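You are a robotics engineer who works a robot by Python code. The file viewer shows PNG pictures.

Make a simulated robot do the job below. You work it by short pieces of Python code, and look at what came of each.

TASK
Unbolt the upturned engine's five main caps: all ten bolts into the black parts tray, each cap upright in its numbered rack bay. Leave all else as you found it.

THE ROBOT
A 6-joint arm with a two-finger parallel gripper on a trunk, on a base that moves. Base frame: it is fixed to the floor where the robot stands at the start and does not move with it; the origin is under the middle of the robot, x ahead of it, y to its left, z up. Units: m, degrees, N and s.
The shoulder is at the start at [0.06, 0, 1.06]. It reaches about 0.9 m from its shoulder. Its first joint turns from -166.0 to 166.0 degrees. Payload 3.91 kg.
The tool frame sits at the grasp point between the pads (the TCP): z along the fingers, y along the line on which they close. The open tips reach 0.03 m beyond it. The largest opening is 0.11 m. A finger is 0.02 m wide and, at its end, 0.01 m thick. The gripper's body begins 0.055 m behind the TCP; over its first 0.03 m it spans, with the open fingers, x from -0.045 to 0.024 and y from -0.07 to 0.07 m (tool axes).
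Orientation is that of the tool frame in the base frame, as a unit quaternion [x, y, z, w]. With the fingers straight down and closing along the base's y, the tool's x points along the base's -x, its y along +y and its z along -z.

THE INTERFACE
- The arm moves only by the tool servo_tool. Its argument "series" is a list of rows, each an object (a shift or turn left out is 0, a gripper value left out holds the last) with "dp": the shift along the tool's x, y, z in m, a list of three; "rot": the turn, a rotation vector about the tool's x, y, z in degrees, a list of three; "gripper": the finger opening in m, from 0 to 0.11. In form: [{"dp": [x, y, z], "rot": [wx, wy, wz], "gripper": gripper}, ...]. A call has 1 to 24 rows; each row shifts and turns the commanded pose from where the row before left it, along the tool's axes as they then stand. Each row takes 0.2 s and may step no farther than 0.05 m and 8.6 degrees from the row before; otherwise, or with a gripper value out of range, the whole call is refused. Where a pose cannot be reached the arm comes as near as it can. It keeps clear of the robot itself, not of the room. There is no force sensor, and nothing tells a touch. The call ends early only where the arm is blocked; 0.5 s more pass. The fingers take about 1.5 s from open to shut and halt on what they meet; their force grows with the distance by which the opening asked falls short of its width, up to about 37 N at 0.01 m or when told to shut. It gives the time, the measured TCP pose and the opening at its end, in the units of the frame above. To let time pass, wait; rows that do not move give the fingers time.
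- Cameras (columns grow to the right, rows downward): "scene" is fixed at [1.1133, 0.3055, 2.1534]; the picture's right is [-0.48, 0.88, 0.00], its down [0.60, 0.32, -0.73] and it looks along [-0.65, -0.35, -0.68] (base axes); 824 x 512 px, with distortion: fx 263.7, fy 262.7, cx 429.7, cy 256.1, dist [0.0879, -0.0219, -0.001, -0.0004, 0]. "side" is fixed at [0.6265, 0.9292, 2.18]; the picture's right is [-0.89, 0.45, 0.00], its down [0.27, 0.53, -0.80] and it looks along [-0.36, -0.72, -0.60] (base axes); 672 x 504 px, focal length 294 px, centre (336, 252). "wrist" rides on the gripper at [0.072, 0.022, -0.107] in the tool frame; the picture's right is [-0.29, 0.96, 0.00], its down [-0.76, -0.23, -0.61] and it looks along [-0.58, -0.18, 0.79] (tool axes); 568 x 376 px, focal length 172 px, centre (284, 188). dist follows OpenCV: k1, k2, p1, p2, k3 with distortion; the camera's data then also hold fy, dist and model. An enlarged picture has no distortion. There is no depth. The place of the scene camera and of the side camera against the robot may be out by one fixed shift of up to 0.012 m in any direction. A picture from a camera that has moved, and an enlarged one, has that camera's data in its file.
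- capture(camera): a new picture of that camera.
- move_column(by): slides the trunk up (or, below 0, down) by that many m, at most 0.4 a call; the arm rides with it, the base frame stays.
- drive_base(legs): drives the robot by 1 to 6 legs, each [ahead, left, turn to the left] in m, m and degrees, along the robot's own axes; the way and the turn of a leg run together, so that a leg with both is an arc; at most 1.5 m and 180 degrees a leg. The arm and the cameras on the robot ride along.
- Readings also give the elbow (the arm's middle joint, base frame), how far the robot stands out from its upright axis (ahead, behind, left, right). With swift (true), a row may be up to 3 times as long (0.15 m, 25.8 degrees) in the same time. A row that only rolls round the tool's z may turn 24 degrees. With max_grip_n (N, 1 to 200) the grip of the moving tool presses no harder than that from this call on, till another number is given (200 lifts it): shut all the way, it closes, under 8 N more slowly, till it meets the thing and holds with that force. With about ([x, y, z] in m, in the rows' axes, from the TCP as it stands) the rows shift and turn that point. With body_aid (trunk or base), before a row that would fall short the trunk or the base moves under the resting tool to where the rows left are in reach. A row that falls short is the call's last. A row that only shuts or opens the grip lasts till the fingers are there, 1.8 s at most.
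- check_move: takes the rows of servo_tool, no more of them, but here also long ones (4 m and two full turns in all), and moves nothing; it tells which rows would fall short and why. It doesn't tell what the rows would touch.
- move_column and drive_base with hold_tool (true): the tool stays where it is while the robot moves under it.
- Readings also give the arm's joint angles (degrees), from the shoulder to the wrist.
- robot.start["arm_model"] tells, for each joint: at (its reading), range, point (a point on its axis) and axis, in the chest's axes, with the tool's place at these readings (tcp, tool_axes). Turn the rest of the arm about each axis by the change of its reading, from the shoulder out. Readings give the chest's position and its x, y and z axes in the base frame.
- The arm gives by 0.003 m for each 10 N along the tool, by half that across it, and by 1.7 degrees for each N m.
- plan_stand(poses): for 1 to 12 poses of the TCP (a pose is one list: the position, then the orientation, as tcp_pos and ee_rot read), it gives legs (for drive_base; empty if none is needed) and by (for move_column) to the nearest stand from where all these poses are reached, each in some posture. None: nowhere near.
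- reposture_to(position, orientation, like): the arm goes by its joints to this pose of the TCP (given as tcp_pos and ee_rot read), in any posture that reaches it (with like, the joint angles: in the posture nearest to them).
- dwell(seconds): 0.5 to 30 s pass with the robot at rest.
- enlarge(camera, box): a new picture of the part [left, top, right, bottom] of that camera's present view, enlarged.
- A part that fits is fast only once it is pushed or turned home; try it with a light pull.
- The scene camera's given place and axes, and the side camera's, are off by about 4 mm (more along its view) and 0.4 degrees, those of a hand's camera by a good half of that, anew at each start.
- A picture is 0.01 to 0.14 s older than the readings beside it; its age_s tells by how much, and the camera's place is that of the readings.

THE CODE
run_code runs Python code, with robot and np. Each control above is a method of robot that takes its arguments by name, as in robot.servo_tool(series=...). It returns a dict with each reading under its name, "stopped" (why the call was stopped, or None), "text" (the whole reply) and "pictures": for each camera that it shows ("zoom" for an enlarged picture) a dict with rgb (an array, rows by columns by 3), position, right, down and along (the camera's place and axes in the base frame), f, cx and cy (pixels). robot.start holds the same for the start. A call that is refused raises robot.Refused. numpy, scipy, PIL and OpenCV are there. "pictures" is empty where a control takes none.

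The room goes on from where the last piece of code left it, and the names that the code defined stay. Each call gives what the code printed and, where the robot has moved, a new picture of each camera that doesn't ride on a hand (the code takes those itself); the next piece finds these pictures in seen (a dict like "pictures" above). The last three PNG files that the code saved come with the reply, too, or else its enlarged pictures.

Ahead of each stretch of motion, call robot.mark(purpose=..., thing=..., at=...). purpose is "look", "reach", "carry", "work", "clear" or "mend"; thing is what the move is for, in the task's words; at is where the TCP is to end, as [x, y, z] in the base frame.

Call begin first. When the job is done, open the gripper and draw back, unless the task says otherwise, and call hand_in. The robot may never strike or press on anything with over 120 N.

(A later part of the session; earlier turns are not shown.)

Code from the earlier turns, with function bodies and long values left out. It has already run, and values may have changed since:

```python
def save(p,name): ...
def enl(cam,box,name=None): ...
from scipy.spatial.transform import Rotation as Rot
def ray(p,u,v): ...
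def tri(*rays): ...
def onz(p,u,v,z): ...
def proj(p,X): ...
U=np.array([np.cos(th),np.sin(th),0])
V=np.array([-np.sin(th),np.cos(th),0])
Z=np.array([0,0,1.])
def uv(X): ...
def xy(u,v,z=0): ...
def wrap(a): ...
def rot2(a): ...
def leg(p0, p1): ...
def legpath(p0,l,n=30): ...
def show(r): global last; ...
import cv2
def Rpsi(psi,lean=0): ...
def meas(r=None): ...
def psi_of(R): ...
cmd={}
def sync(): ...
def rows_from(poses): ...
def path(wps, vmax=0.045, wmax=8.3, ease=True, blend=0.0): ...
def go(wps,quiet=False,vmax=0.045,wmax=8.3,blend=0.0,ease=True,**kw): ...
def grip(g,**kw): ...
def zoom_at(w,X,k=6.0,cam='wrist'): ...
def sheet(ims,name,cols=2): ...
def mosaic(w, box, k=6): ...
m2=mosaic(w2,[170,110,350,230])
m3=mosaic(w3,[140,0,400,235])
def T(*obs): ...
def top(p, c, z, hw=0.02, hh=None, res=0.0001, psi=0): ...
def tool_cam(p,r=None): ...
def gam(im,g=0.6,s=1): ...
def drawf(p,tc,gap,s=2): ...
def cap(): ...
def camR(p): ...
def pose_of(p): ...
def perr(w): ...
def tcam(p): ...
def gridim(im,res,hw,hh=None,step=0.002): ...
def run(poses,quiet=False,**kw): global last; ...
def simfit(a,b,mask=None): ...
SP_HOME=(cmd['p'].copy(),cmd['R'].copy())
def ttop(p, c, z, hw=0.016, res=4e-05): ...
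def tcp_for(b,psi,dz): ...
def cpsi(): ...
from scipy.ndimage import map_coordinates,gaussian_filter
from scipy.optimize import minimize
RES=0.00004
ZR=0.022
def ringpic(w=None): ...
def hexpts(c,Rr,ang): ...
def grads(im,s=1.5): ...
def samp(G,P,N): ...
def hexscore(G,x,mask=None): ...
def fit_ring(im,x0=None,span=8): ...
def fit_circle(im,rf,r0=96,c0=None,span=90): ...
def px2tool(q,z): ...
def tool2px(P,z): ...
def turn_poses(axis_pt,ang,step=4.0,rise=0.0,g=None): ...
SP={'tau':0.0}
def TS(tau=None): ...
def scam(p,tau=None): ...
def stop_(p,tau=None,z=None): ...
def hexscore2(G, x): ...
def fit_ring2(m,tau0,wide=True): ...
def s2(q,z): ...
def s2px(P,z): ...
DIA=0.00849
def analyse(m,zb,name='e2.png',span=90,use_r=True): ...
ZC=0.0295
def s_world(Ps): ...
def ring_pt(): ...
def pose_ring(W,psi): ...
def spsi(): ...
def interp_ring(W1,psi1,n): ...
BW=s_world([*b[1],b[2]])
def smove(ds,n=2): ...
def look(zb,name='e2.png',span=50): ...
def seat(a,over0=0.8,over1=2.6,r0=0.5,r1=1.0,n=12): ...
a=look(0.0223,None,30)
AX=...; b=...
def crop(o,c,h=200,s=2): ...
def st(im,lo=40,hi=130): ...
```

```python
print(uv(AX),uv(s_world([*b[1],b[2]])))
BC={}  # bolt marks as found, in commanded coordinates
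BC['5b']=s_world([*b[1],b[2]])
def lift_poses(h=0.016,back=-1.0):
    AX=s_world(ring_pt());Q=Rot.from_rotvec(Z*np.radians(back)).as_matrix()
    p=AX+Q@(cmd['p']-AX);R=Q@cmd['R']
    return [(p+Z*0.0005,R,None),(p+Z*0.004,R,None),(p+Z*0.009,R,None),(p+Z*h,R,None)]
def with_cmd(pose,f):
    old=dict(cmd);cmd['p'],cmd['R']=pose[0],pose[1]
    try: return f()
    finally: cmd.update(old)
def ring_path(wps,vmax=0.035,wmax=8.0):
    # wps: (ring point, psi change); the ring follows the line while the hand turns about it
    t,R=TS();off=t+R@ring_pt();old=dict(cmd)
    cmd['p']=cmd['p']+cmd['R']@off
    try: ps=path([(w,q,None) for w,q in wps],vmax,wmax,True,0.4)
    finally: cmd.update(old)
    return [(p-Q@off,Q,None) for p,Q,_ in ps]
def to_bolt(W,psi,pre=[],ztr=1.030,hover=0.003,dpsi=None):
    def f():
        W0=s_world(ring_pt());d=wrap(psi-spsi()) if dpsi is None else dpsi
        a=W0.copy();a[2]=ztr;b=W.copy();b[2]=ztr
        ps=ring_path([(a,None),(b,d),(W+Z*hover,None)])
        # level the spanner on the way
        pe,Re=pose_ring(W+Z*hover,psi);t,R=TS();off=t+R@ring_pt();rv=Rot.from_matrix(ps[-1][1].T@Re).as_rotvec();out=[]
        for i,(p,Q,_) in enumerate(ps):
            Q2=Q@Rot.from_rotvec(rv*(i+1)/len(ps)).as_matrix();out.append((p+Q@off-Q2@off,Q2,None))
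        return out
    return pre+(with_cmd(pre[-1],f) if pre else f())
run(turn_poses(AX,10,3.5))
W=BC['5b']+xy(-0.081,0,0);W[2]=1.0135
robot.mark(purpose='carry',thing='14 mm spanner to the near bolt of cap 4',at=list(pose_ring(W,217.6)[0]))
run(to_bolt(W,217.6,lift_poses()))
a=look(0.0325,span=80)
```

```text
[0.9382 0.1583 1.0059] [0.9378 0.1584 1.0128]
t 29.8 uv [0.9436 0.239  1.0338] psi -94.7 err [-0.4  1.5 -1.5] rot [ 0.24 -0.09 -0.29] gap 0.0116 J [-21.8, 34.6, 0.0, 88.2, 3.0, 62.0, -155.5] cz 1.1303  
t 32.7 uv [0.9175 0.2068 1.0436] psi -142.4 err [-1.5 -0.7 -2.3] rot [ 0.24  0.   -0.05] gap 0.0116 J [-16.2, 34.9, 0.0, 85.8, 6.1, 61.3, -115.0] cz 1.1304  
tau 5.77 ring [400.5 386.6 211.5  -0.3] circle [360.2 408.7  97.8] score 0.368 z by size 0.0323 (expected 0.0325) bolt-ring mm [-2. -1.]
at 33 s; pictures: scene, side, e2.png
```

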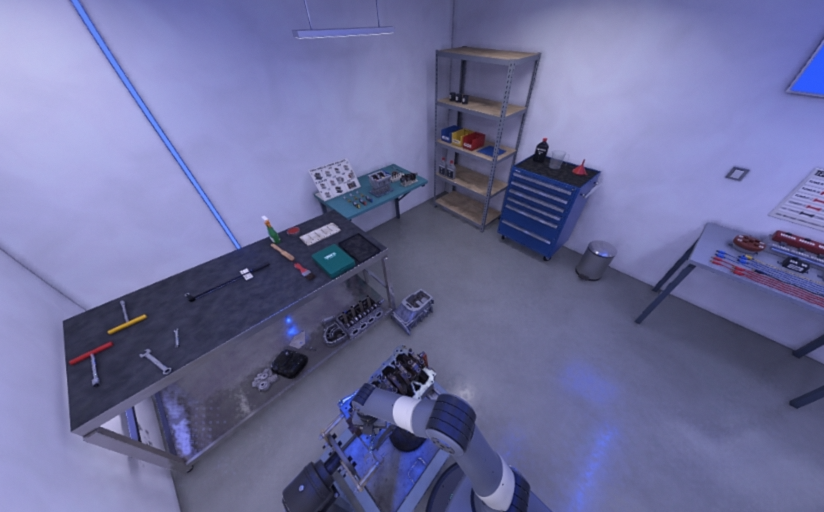

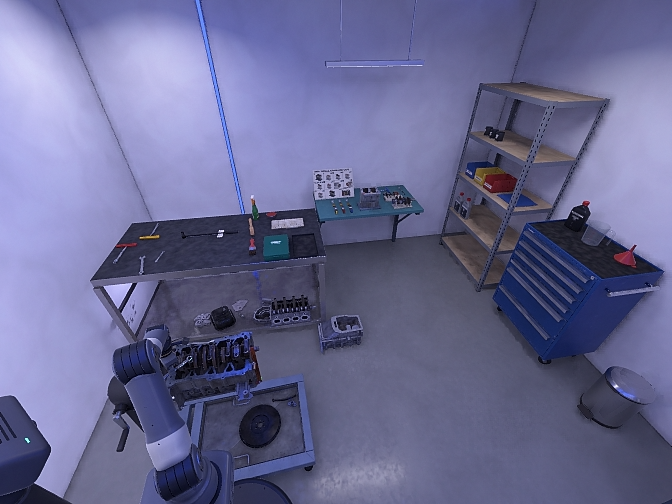

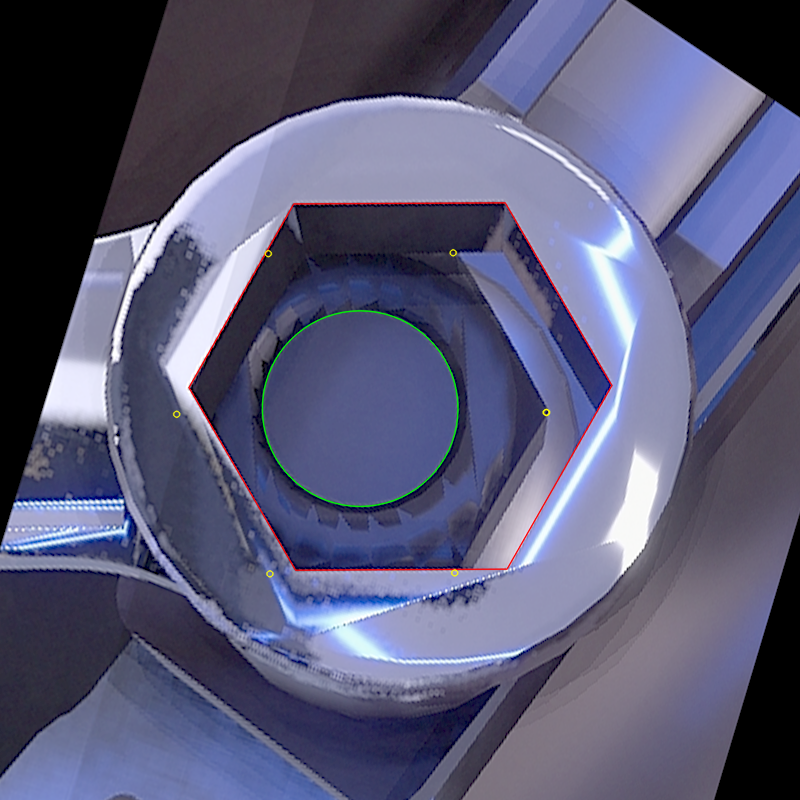

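```python
robot.mark(purpose='work',thing='near bolt of cap 4, crack it loose with the spanner',at=list(pose_ring(W-Z*0.007,242)[0]))
seat(a);a=look(0.027,span=40)
```

```text
t 35.9 uv [0.921  0.2077 1.0406] psi -142.4 err [-0.1 -0.3  0.1] rot [ 0.11  0.09 -0.04] gap 0.0116 J [-16.6, 35.3, 0.0, 85.9, 5.9, 60.9, -114.4] cz 1.1306  
tau 5.82 ring [400.5 386.4 211.4  -0.3] circle [408.9 423.2 100.6] score 0.414 z by size 0.0287 (expected 0.0270) bolt-ring mm [0.19 0.28]
at 36 s; pictures: scene, side, e2.png
```

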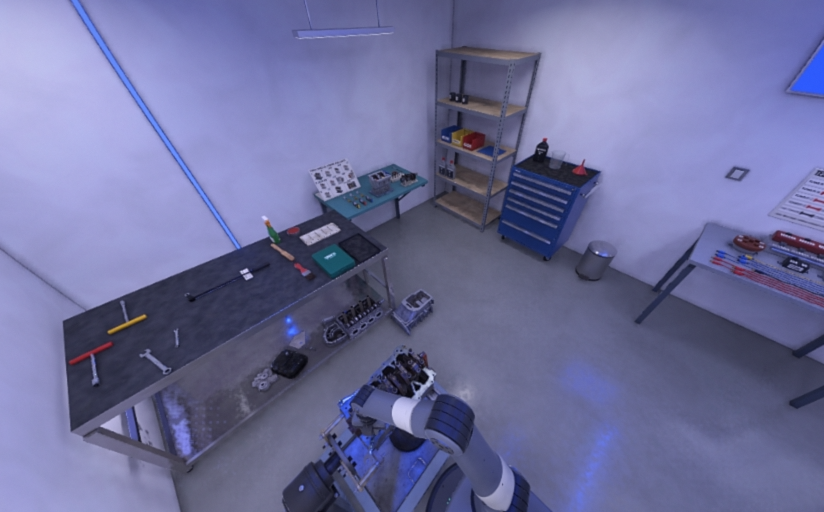

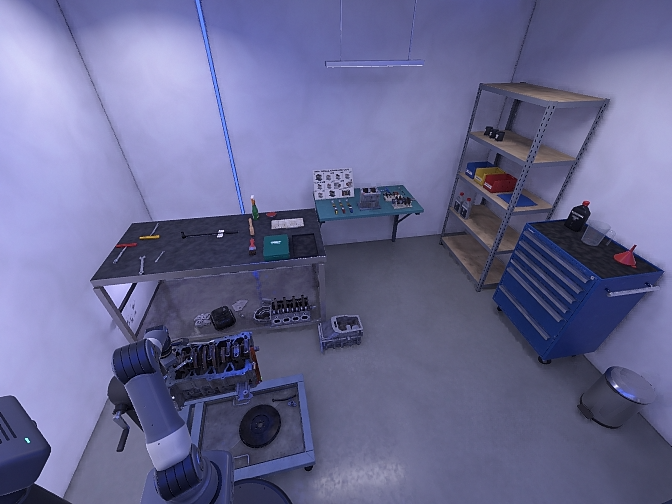

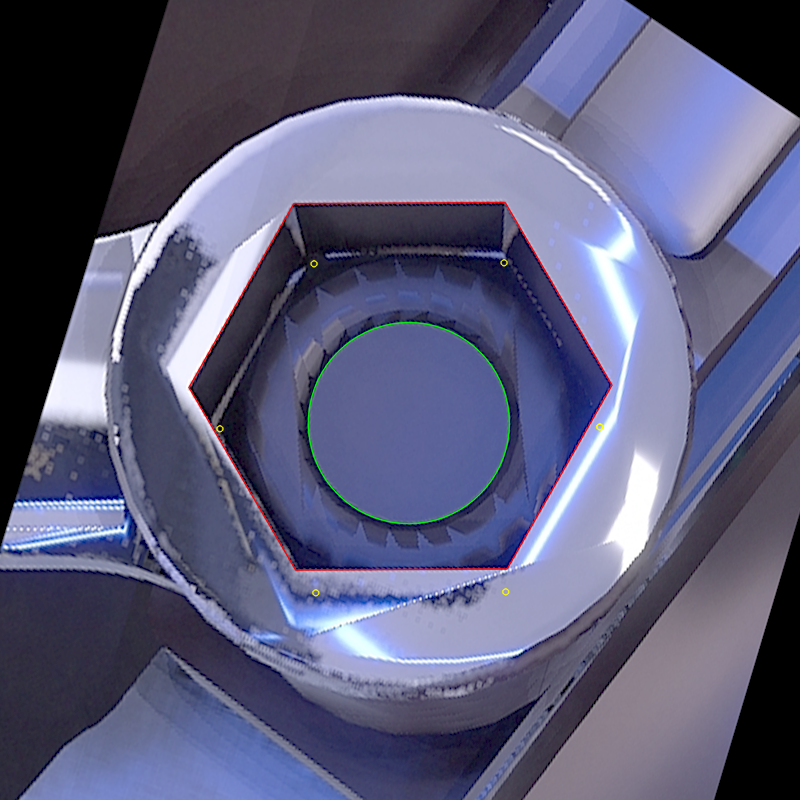

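```python
def nudge(a,dz=1.0,r=0.6,gain=2.0):
    rc,bc,zz,_=a;t,R=TS();M=cmd['R']@R;c=np.array([*((bc-rc)*gain),0]);an0=np.arctan2(c[1],c[0]);P=[]
    for i in range(6):
        an=an0+2*np.pi*i/6;P.append(c+[r*1e-3*np.cos(an),r*1e-3*np.sin(an),dz*1e-3*(i+1)/6])
    P.append(c*0.7+[0,0,dz*1e-3])
    return run([(cmd['p']+M@q,cmd['R'],None) for q in P])
nudge(a);a=look(0.0265,span=40)
```

```text
t 37.5 uv [0.9207 0.2078 1.0391] psi -142.2 err [ 0.1 -0.3 -0.4] rot [ 0.14  0.45 -0.16] gap 0.0116 J [-16.7, 35.2, 0.0, 86.2, 5.7, 60.5, -114.5] cz 1.1307  
tau 5.81 ring [400.4 385.7 211.5  -0.4] circle [406.9 416.1 101.1] score 0.409 z by size 0.0280 (expected 0.0265) bolt-ring mm [0.12 0.13]
at 38 s; pictures: scene, side, e2.png
```

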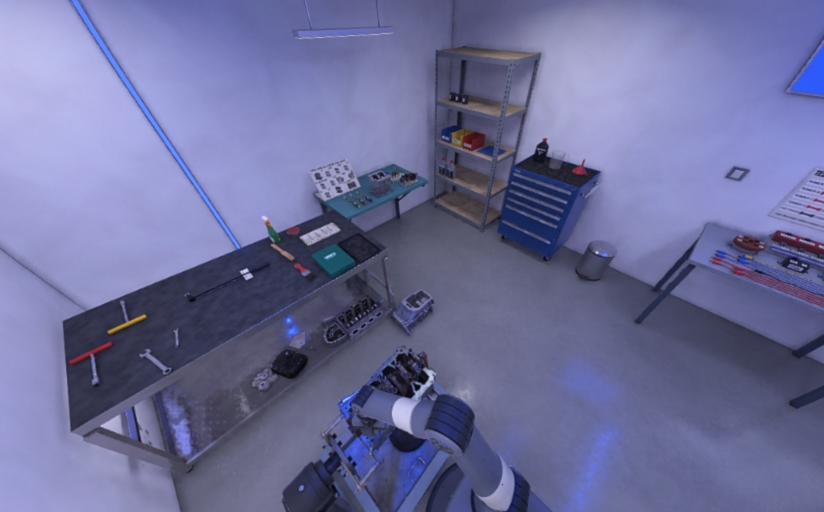

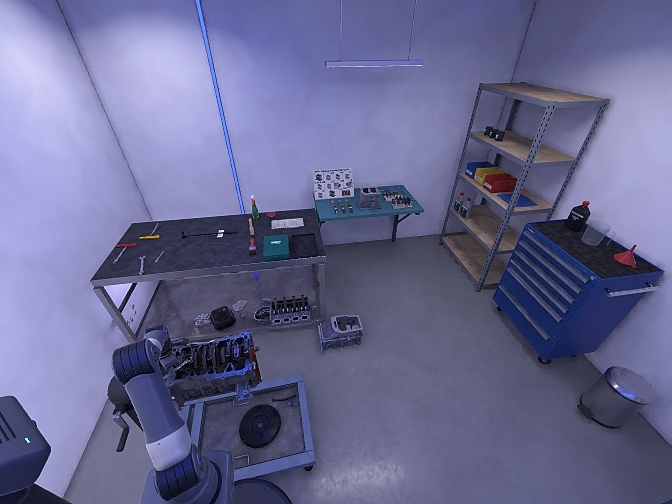

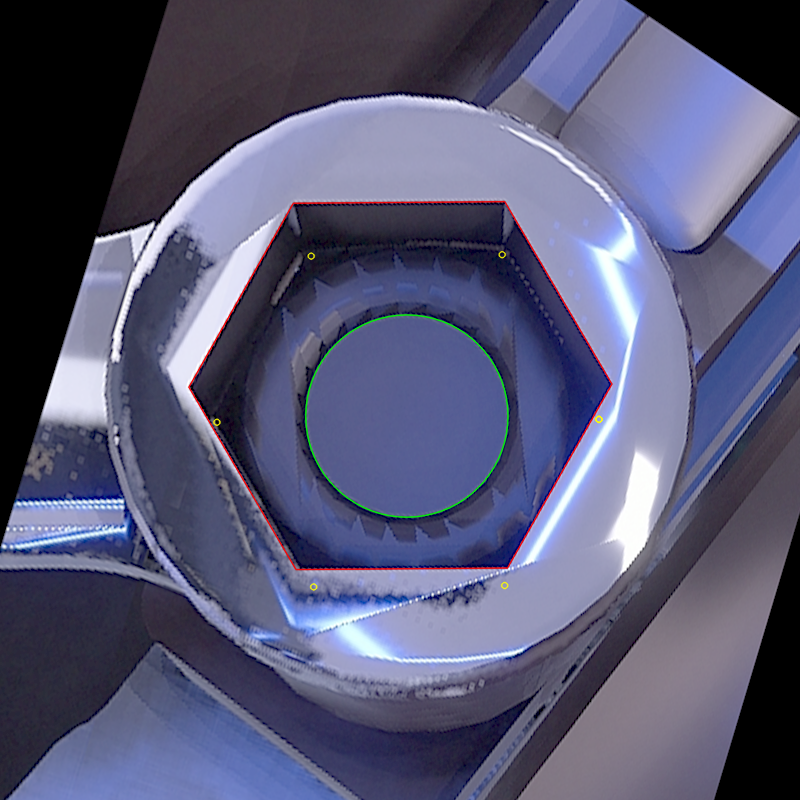

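```python
smove([0.05,0.05,5.5],3);a=look(0.0228,None,30)
def boltang(m,ref,cf,cref):
    # turn of the head's facets between two pictures, in the spanner's frame
    def pol(im,c):
        g=np.log(im.astype(np.float32).mean(2)+12);an=np.radians(np.arange(0,360,0.25));rr=np.linspace(1.08,1.62,28)*c[2]
        P=map_coordinates(g,[c[1]-.5+rr[:,None]*np.sin(an),c[0]-.5+rr[:,None]*np.cos(an)],order=1)
        return gaussian_filter(P,(1,2),order=(0,1),mode='wrap')
    A,Bq=pol(ref,cref),pol(m,cf);s=[(np.roll(Bq,-k,1)*A).sum() for k in range(-28,29)]
    return (np.argmax(s)-28)*0.25
def circ(a): 
    C=scam({})['position'];return [*s2px(a[1],a[2]),DIA/2/RES*(ZR-C[2])/(a[2]-C[2])]
if a[2]<0.0245:
    AX=s_world(ring_pt());BC['4b']=s_world([*a[1],a[2]])
    run(turn_poses(AX,4,2));w=cap();print(perr(w));b=analyse(ringpic(w),0.0228,None,30)
    print('lag',boltang(b[3],a[3],circ(b),circ(a)))
    sheet([a[3],b[3]],'e2.png')
```

```text
t 38.5 uv [0.92   0.2079 1.0342] psi -142.2 err [-0.6 -0.3  0.2] rot [ 0.03  0.43 -0.15] gap 0.0116 J [-16.7, 35.6, 0.0, 86.3, 5.6, 60.0, -114.4] cz 1.1307  
tau 6.78 ring [400.4 382.8 211.5  -0.5] circle [406.7 408.9 105.7] score 0.278 z by size 0.0225 (expected 0.0228) bolt-ring mm [0.23 0.96]
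t 39.1 uv [0.9169 0.2118 1.0349] psi -138.7 err [-0.1 -0.5  0.9] rot [0.21 0.07 0.31] gap 0.0116 J [-16.4, 35.3, 0.0, 86.9, 5.8, 60.1, -118.3] cz 1.1307  
(array([ 0.37, -1.44,  0.08]), array([0.13, 0.16, 0.33]))
tau 7.02 ring [400.5 389.  211.5  -0.3] circle [406.2 410.  103.4] score 0.374 z by size 0.0251 (expected 0.0228) bolt-ring mm [0.09 0.26]
lag 1.25
at 39 s; pictures: scene, side, e2.png
```

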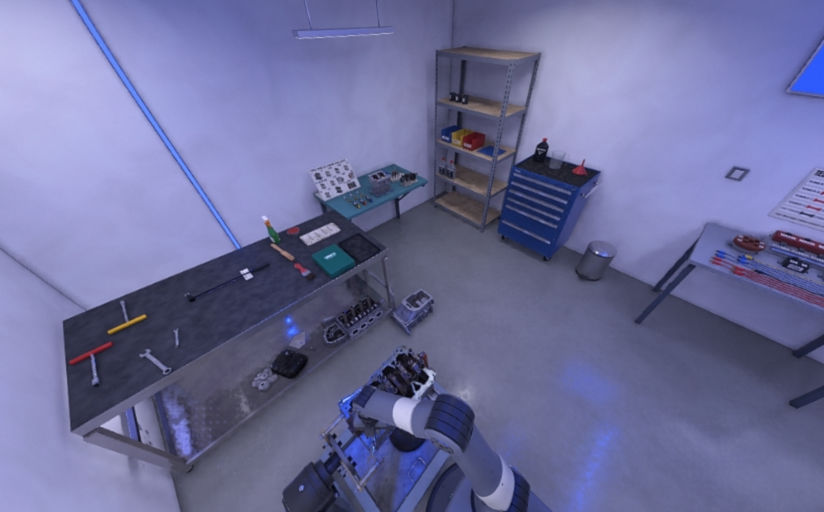

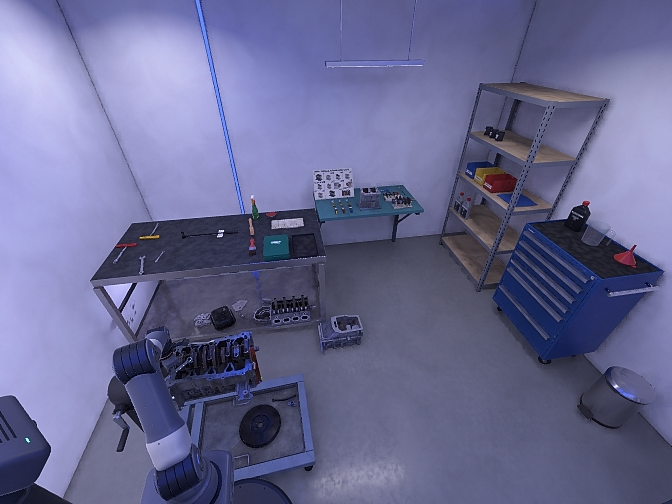

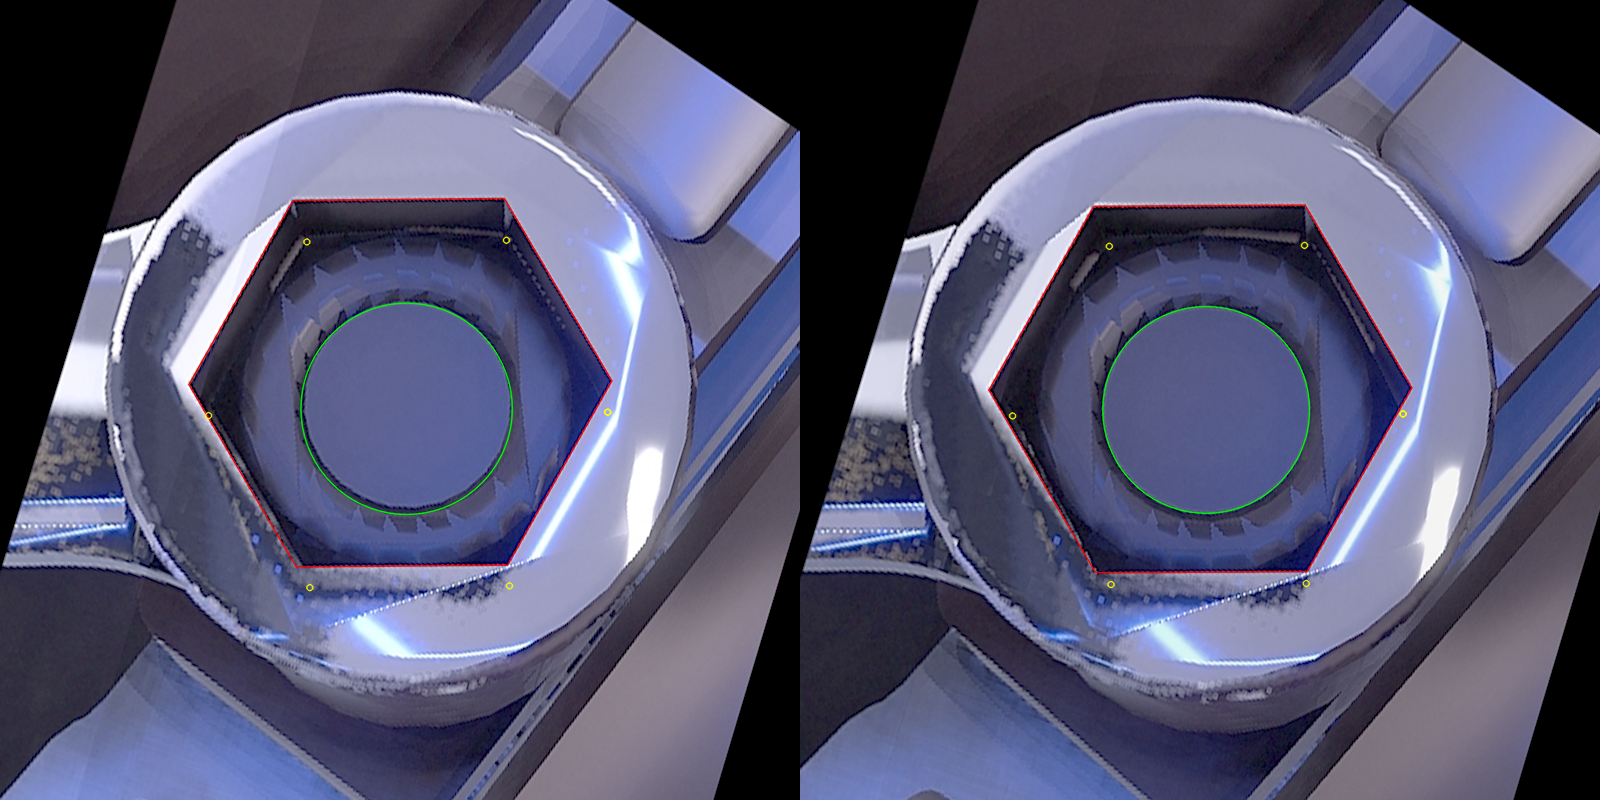

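```python
def fit_circle(im,rf,r0=96,c0=None,span=90):
    G=grads(im,2.0);m=np.zeros(im.shape[:2],np.uint8);cv2.fillPoly(m,[hexpts(rf[:2],rf[2]-9,rf[3]).astype(np.int32)],1)
    a=np.linspace(0,2*np.pi,120,endpoint=False);N=np.stack([np.cos(a),np.sin(a)],1)
    def sc_(x):
        P=x[:2]+x[2]*N;ok=map_coordinates(m,[P[:,1],P[:,0]],order=0)>0
        v=-samp(G,P,N);return (np.sign(v)*np.sqrt(np.abs(v))*ok).sum()/max(ok.sum(),70)
    def flat(x):
        s=0
        for f in(0.5,0.75,0.88):
            P=x[:2]+f*x[2]*N;ok=map_coordinates(m,[P[:,1],P[:,0]],order=0)>0
            s+=(np.sqrt(np.abs(samp(G,P,N))+1e-5)*ok).sum()/max(ok.sum(),1)
        return s/3
    c0=np.array([375,445]) if c0 is None else c0
    f=lambda x:sc_(x)-flat(x)
    cands=sorted((np.array([c0[0]+i,c0[1]+j,r0]) for i in range(-span,span+1,4) for j in range(-span,span+1,4)),key=f)[-4:]
    res=[minimize(lambda x:-f(x),c,method='Nelder-Mead',options={'initial_simplex':c+np.vstack([np.zeros(3),np.diag([2,2,2])])}) for c in cands]
    r=min(res,key=lambda r:r.fun)
    return r.x,-r.fun
ca=np.array([406.7,405.6,103.0]);cb=circ(b)
print('lag',boltang(b[3],a[3],cb,ca))
def bgrot(A,Bq,c):
    m=np.zeros((800,800),np.uint8);cv2.rectangle(m,(560,20),(790,260),255,-1);cv2.rectangle(m,(600,560),(790,790),255,-1);cv2.rectangle(m,(20,640),(330,790),255,-1);cv2.circle(m,(400,390),325,0,-1)
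    g=lambda x:cv2.cvtColor(x,cv2.COLOR_RGB2GRAY).astype(np.float32)
    M=cv2.getRotationMatrix2D((float(c[0]),float(c[1])),-3.3,1).astype(np.float32)
    for s in(21,7): cc,M=cv2.findTransformECC(g(A),g(Bq),M,cv2.MOTION_EUCLIDEAN,(3,200,1e-6),m,s)
    return cc,np.degrees(np.arctan2(M[1,0],M[0,0]))
print(bgrot(a[3],b[3],ca))
sheet([st(crop(a[3],ca)),st(crop(b[3],cb))],'e1.png')
```

```text
lag 1.75
(0.9743418871806966, np.float32(3.0304167))
at 39 s; pictures: e1.png
```

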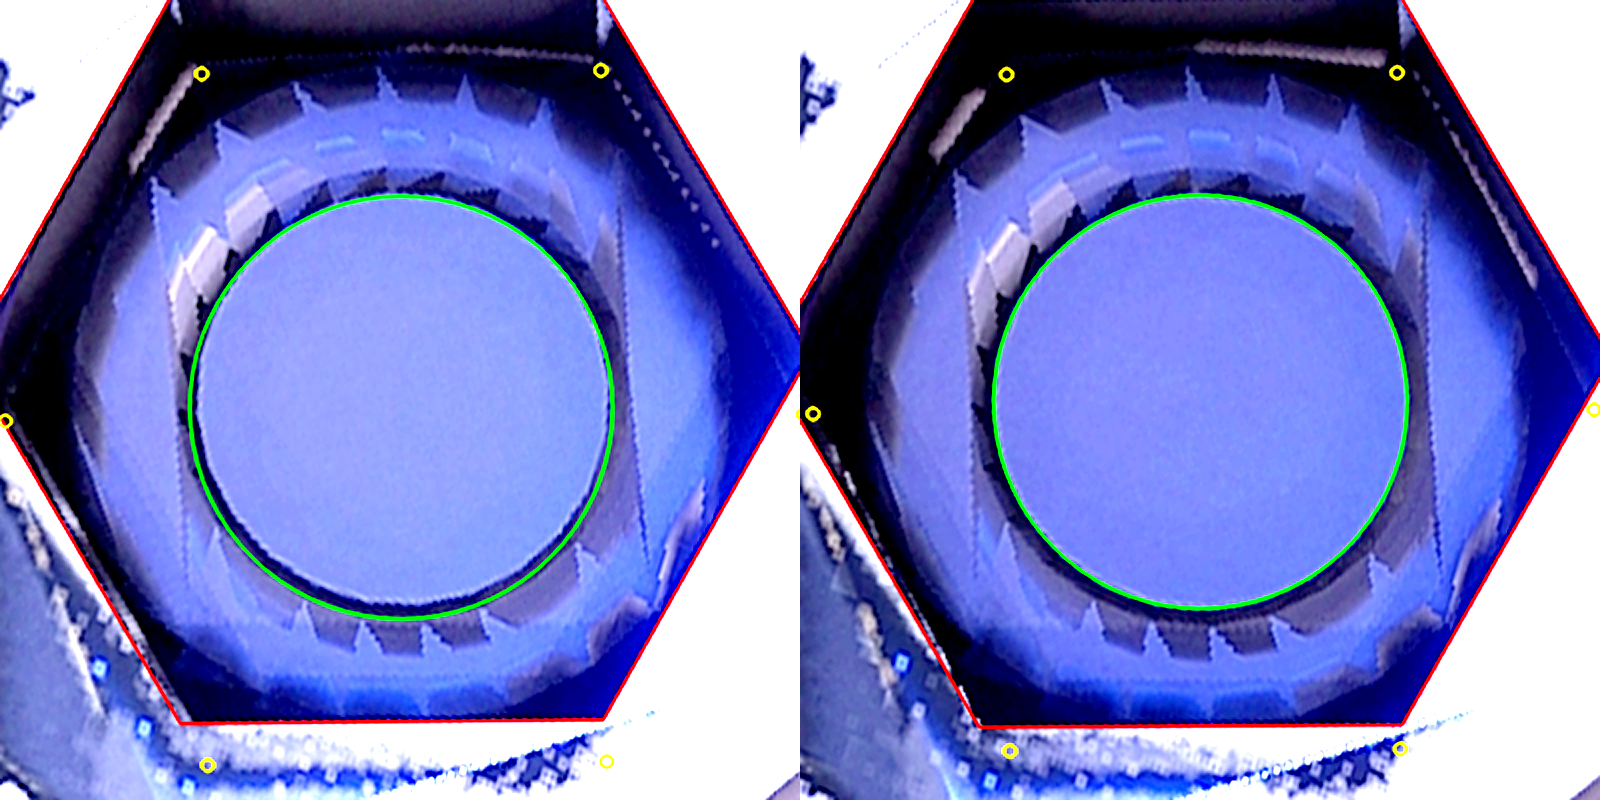

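```python
run(turn_poses(AX,6,2));w=cap();print(perr(w));c=analyse(ringpic(w),0.025,None,30)
print('lag',boltang(c[3],b[3],circ(c),circ(b)))
def bgrot(A,Bq,c,a0):
    m=np.zeros((800,800),np.uint8);cv2.rectangle(m,(560,20),(790,260),255,-1);cv2.rectangle(m,(600,560),(790,790),255,-1);cv2.rectangle(m,(20,640),(330,790),255,-1);cv2.circle(m,(400,390),325,0,-1)
    g=lambda x:cv2.cvtColor(x,cv2.COLOR_RGB2GRAY).astype(np.float32)
    M=cv2.getRotationMatrix2D((float(c[0]),float(c[1])),-a0,1).astype(np.float32)
    for s in(21,7): cc,M=cv2.findTransformECC(g(A),g(Bq),M,cv2.MOTION_EUCLIDEAN,(3,200,1e-6),m,s)
    return cc,np.degrees(np.arctan2(M[1,0],M[0,0]))
print(bgrot(b[3],c[3],circ(b),5.5))
sheet([b[3],c[3]],'e2.png')
```

```text
t 40.2 uv [0.9105 0.2176 1.0341] psi -132.3 err [-0.6 -0.6  0.1] rot [ 0.11  0.1  -0.12] gap 0.0116 J [-15.9, 34.5, 0.0, 88.3, 5.6, 60.0, -125.3] cz 1.1307  
(array([ 0.34, -0.09,  0.72]), array([ 0.17,  0.01, -0.2 ]))
tau 7.06 ring [400.3 387.3 211.5  -0.4] circle [406.3 408.3 103.5] score 0.379 z by size 0.0251 (expected 0.0250) bolt-ring mm [0.1  0.27]
lag 0.0
(0.9406505319114177, np.float32(5.737634))
at 40 s; pictures: scene, side, e2.png
```

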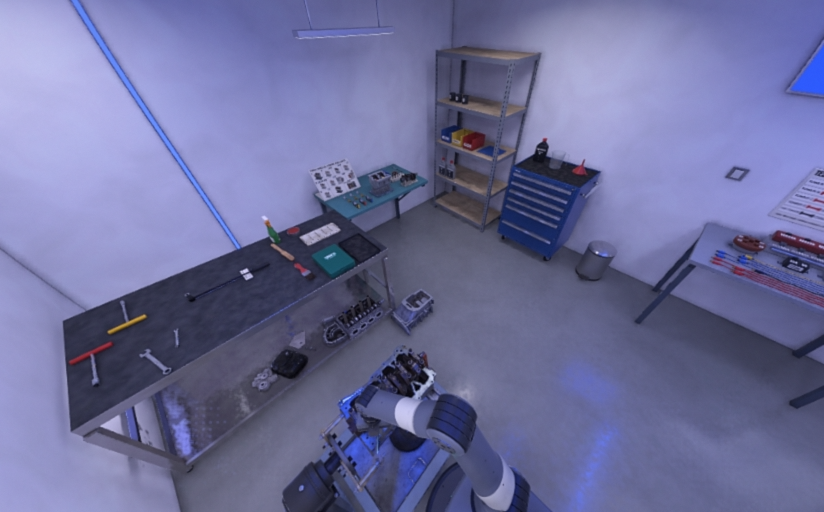

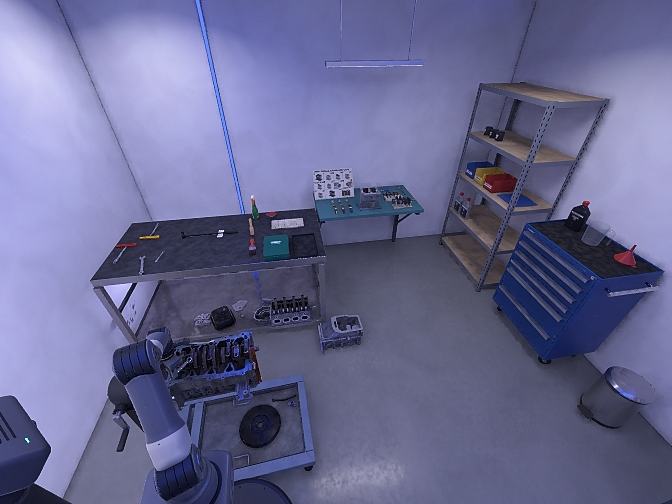

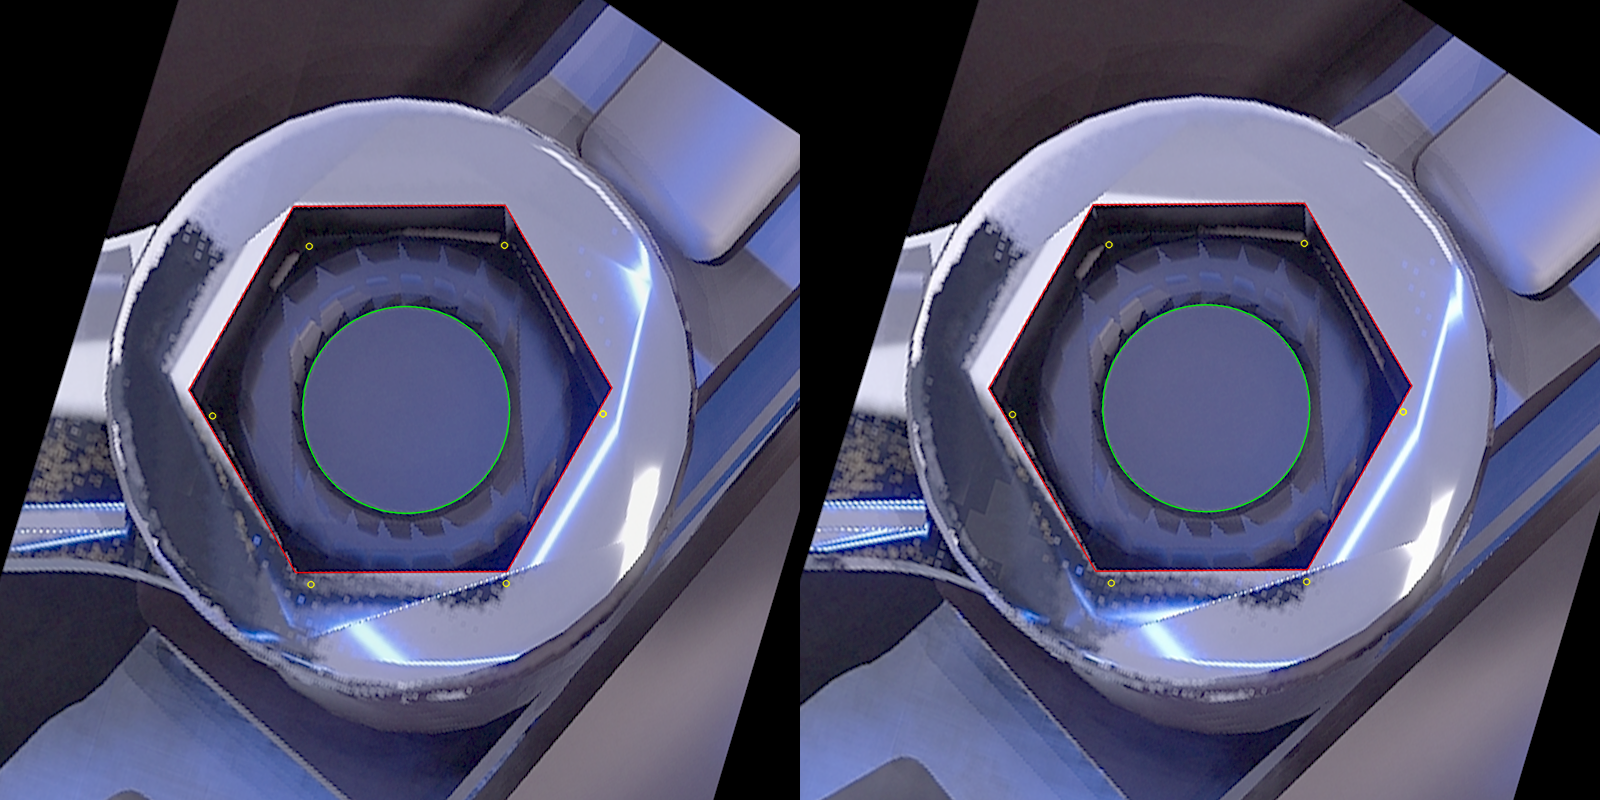

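```python
def face(p,u,vc=0.121,zc=0.975,hw=0.09,hh=0.06,res=0.0002):
    nx,ny=int(2*hw/res),int(2*hh/res)
    gx,gy=np.meshgrid((np.arange(nx)+.5)*res-hw,hh-(np.arange(ny)+.5)*res)
    X=u*U+(vc+gx)[...,None]*V+(zc+gy)[...,None]*Z
    q=(proj(p,X)-0.5).astype(np.float32);im=gam(cv2.remap(p['rgb'],q[...,0],q[...,1],cv2.INTER_CUBIC),0.55).copy()
    for z in np.arange(0.92,1.031,0.01):
        y=int((zc+hh-z)/res);cv2.line(im,(0,y),(15,y),(255,255,0),1);cv2.putText(im,'%.2f'%z,(18,y+4),0,0.4,(255,255,0),1)
    for R_ in(0.05,0.06): cv2.circle(im,(nx//2,int((zc+hh-0.952)/res)),int(R_/res),(0,255,0),1)
    return im
wq=cap();mq=mosaic(wq,[100,0,568,200],3);save(mq,'e1.png');print(uv(np.array(wq['position'])))
sheet([face(m2,0.749),face(m2,0.7905),face(mq,0.806),face(m3,0.829)],'e2.png')
```

```text
[0.84   0.1725 1.1344]
at 40 s; pictures: e1.png, e2.png
```

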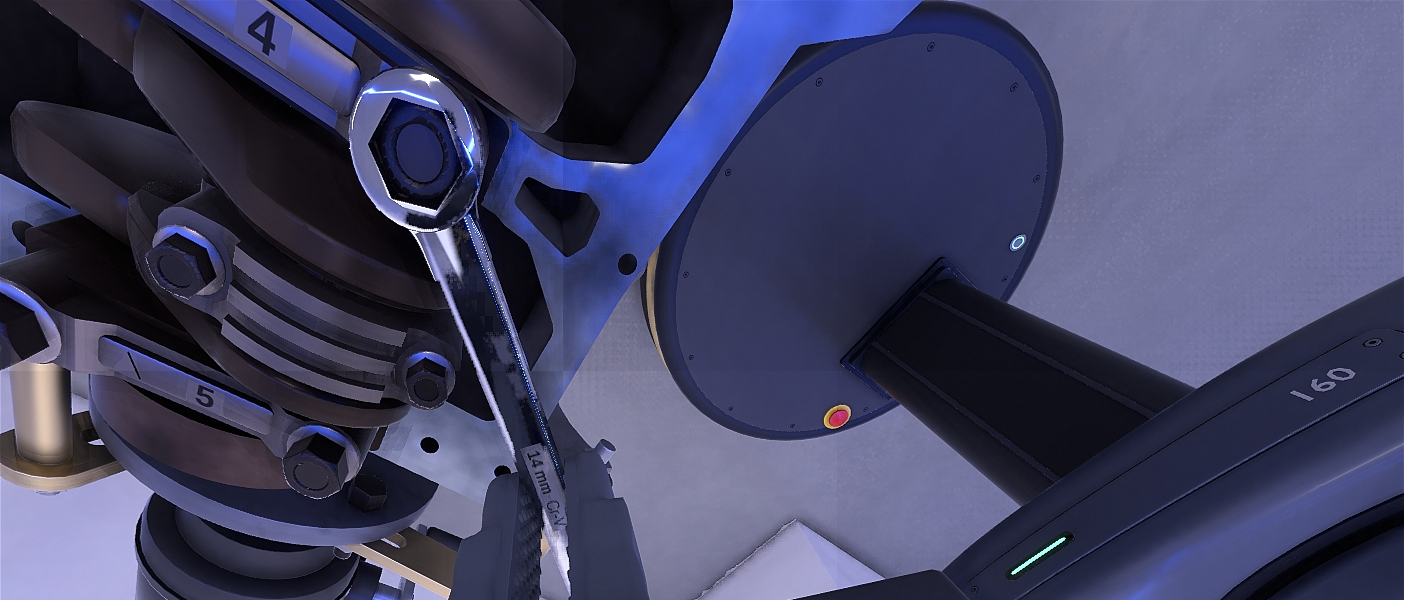

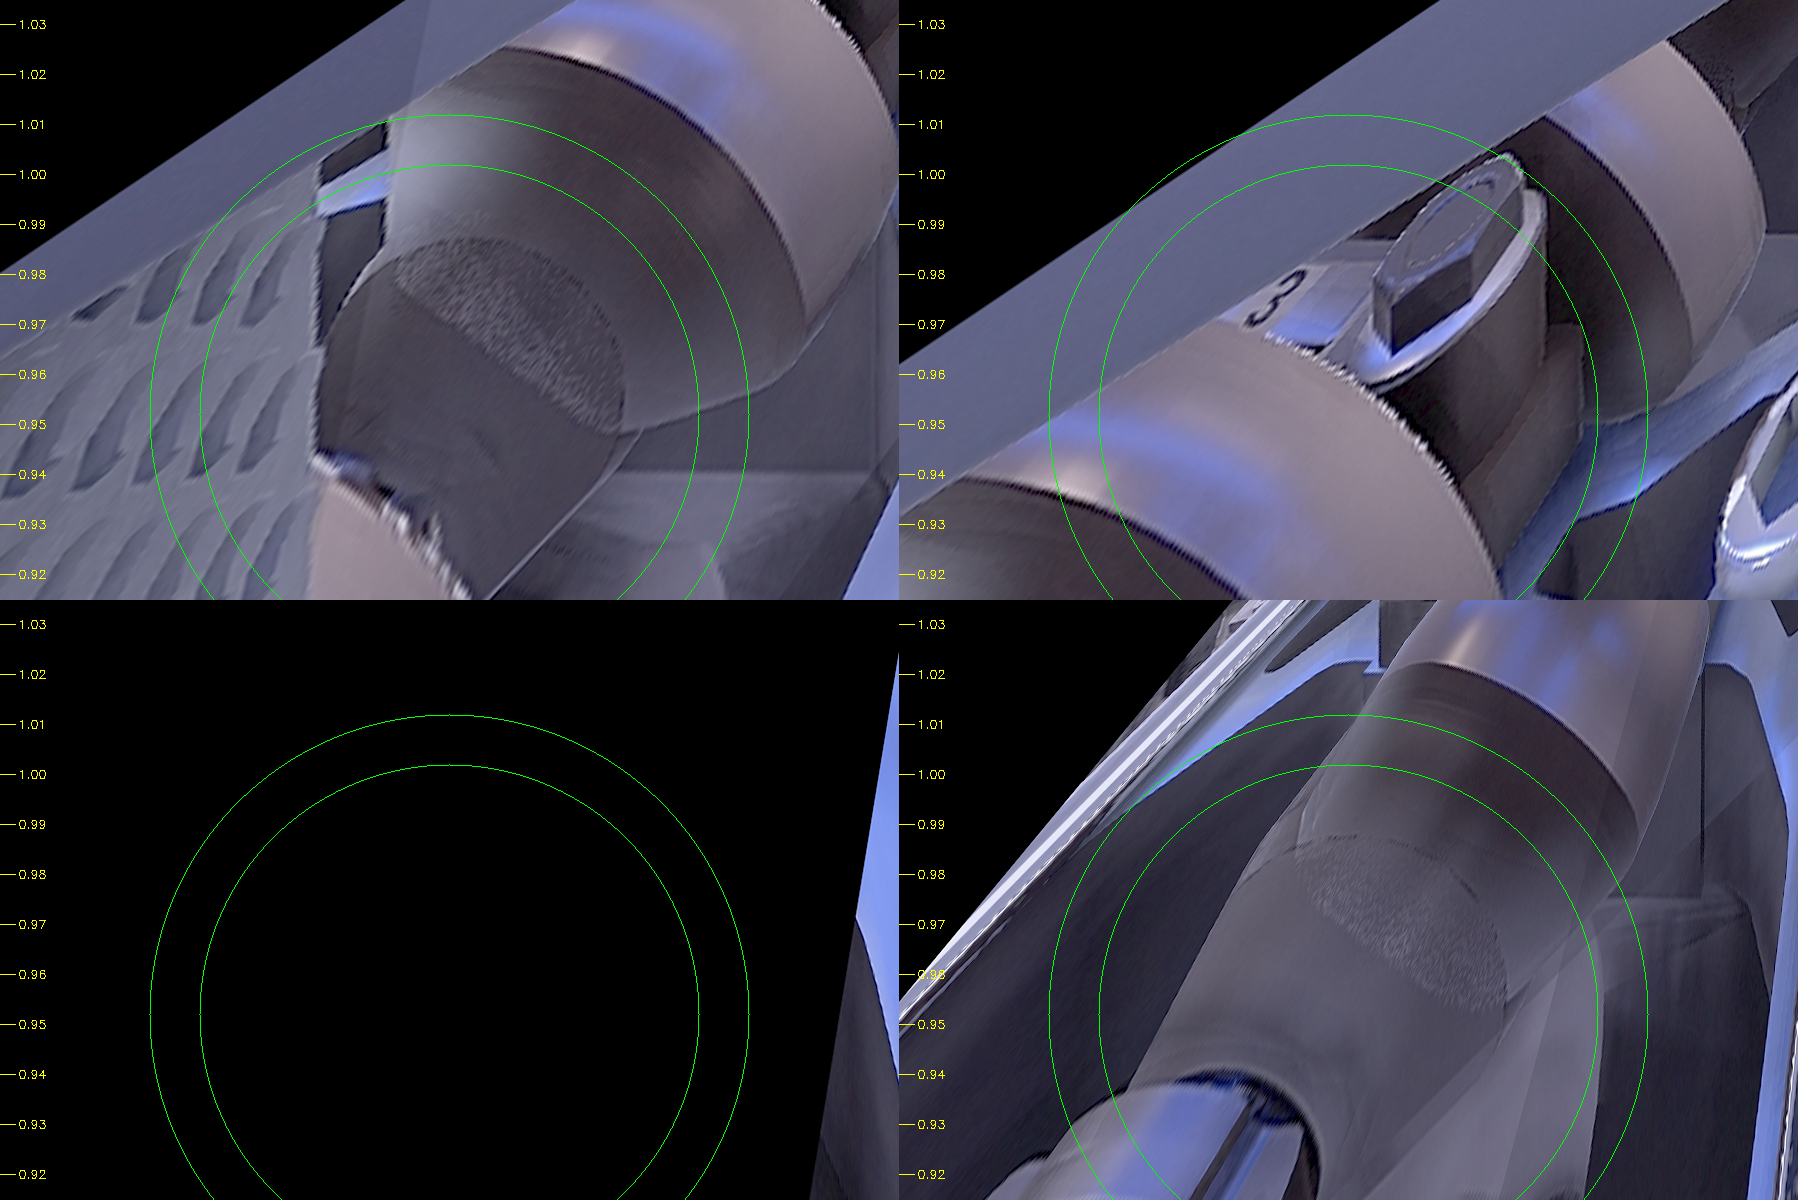

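```python
run(turn_poses(AX,36,6));w=cap();print(perr(w));d=analyse(ringpic(w),0.025,None,30)
print('lag',boltang(d[3],c[3],circ(d),circ(c)))
sheet([c[3],d[3]],'e2.png')
```

```text
t 41.8 uv [0.8647 0.2389 1.0339] psi -95.7 err [-1.4  1.3 -0.1] rot [ 0.19 -0.14 -0.7 ] gap 0.0116 J [-11.8, 31.9, 0.0, 92.9, 2.4, 60.5, -164.3] cz 1.1307  
(array([-3.76,  0.9 , -0.92]), array([ 0.35, -0.18, -0.71]))
tau 7.24 ring [400.2 382.8 211.5  -0.4] circle [404.9 396.3 104.2] score 0.375 z by size 0.0242 (expected 0.0250) bolt-ring mm [0.07 0.11]
lag -2.25
at 42 s; pictures: scene, side, e2.png
```

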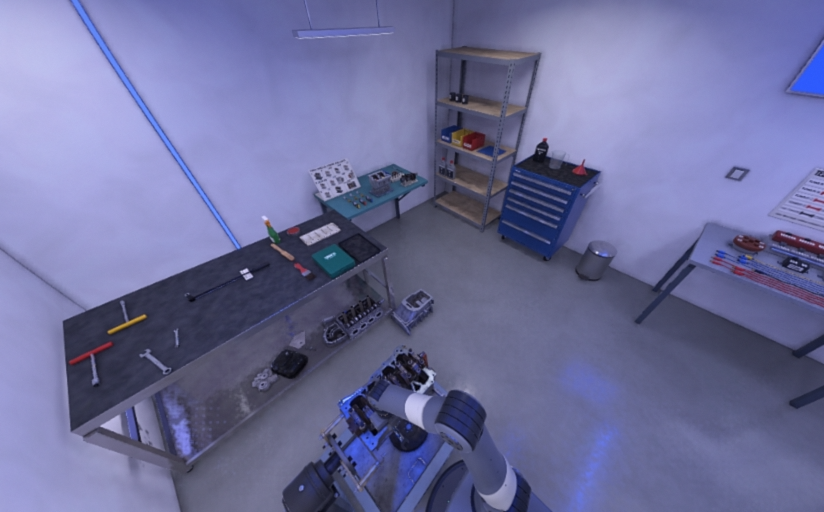

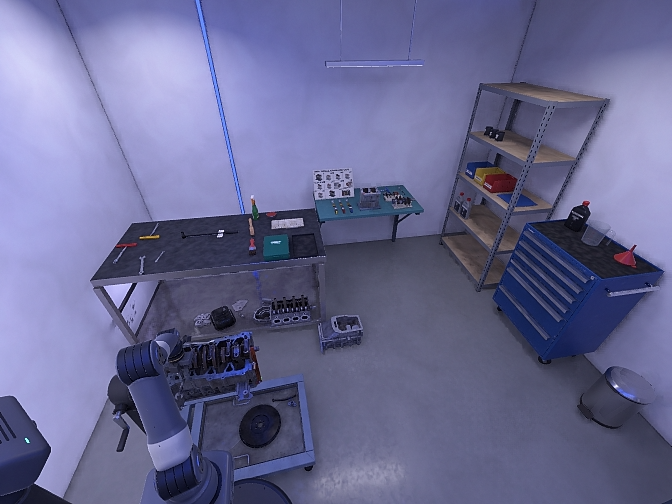

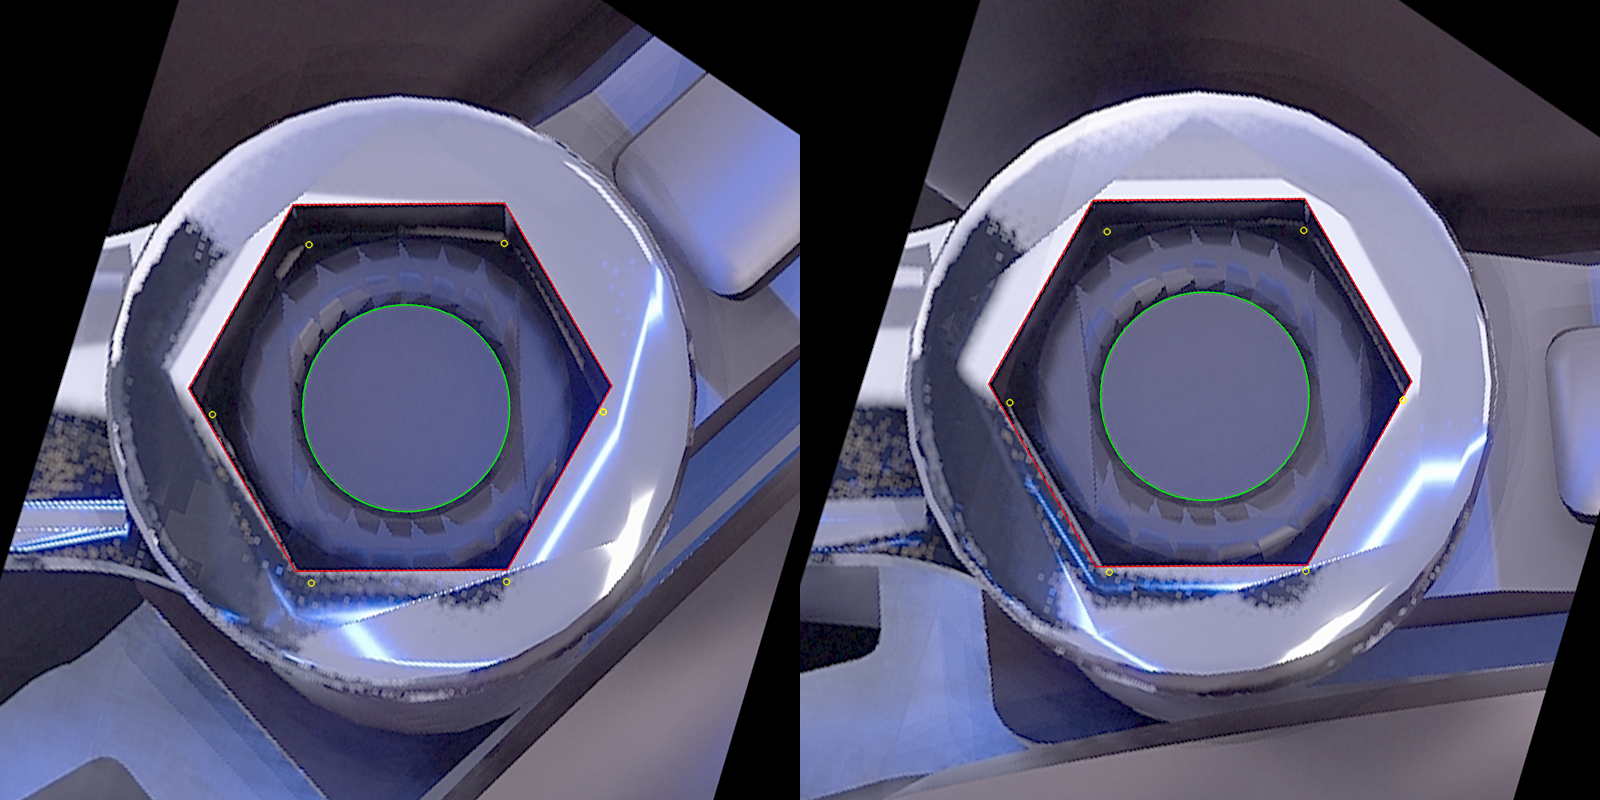

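```python
BC['4b']=s_world([*d[1],d[2]]);print(uv(BC['4b']))
Wh=SP_HOME[0]+SP_HOME[1]@ring_pt()+xy(0,0.0008,0.0018);print(uv(Wh))
robot.mark(purpose='carry',thing='14 mm spanner back to its place on the flange',at=list(pose_ring(Wh,178.4)[0]))
run(to_bolt(Wh,178.4,lift_poses(back=-0.3),ztr=1.033,hover=0.006))
w=cap();print(perr(w));m=mosaic(w,[130,0,380,220]);save(m,'e1.png');print(fit_ring2(m,SP['tau']))
```

```text
[0.8585 0.1587 1.0123]
[0.7835 0.2189 0.9551]
t 45.9 uv [0.8606 0.219  0.9894] psi 178.5 err [-1.4  0.9 -1. ] rot [ 0.06 -0.06 -0.11] gap 0.0116 J [-8.4, 36.0, 0.0, 96.1, 9.7, 47.0, -87.3] cz 1.1307  
(array([-1.5 ,  0.34, -1.42]), array([ 0.05,  0.02, -0.06]))
(np.float64(7.333418662893003), array([401.2935, 383.5379, 211.4724,  -0.4183]))
at 46 s; pictures: scene, side, e1.png
```

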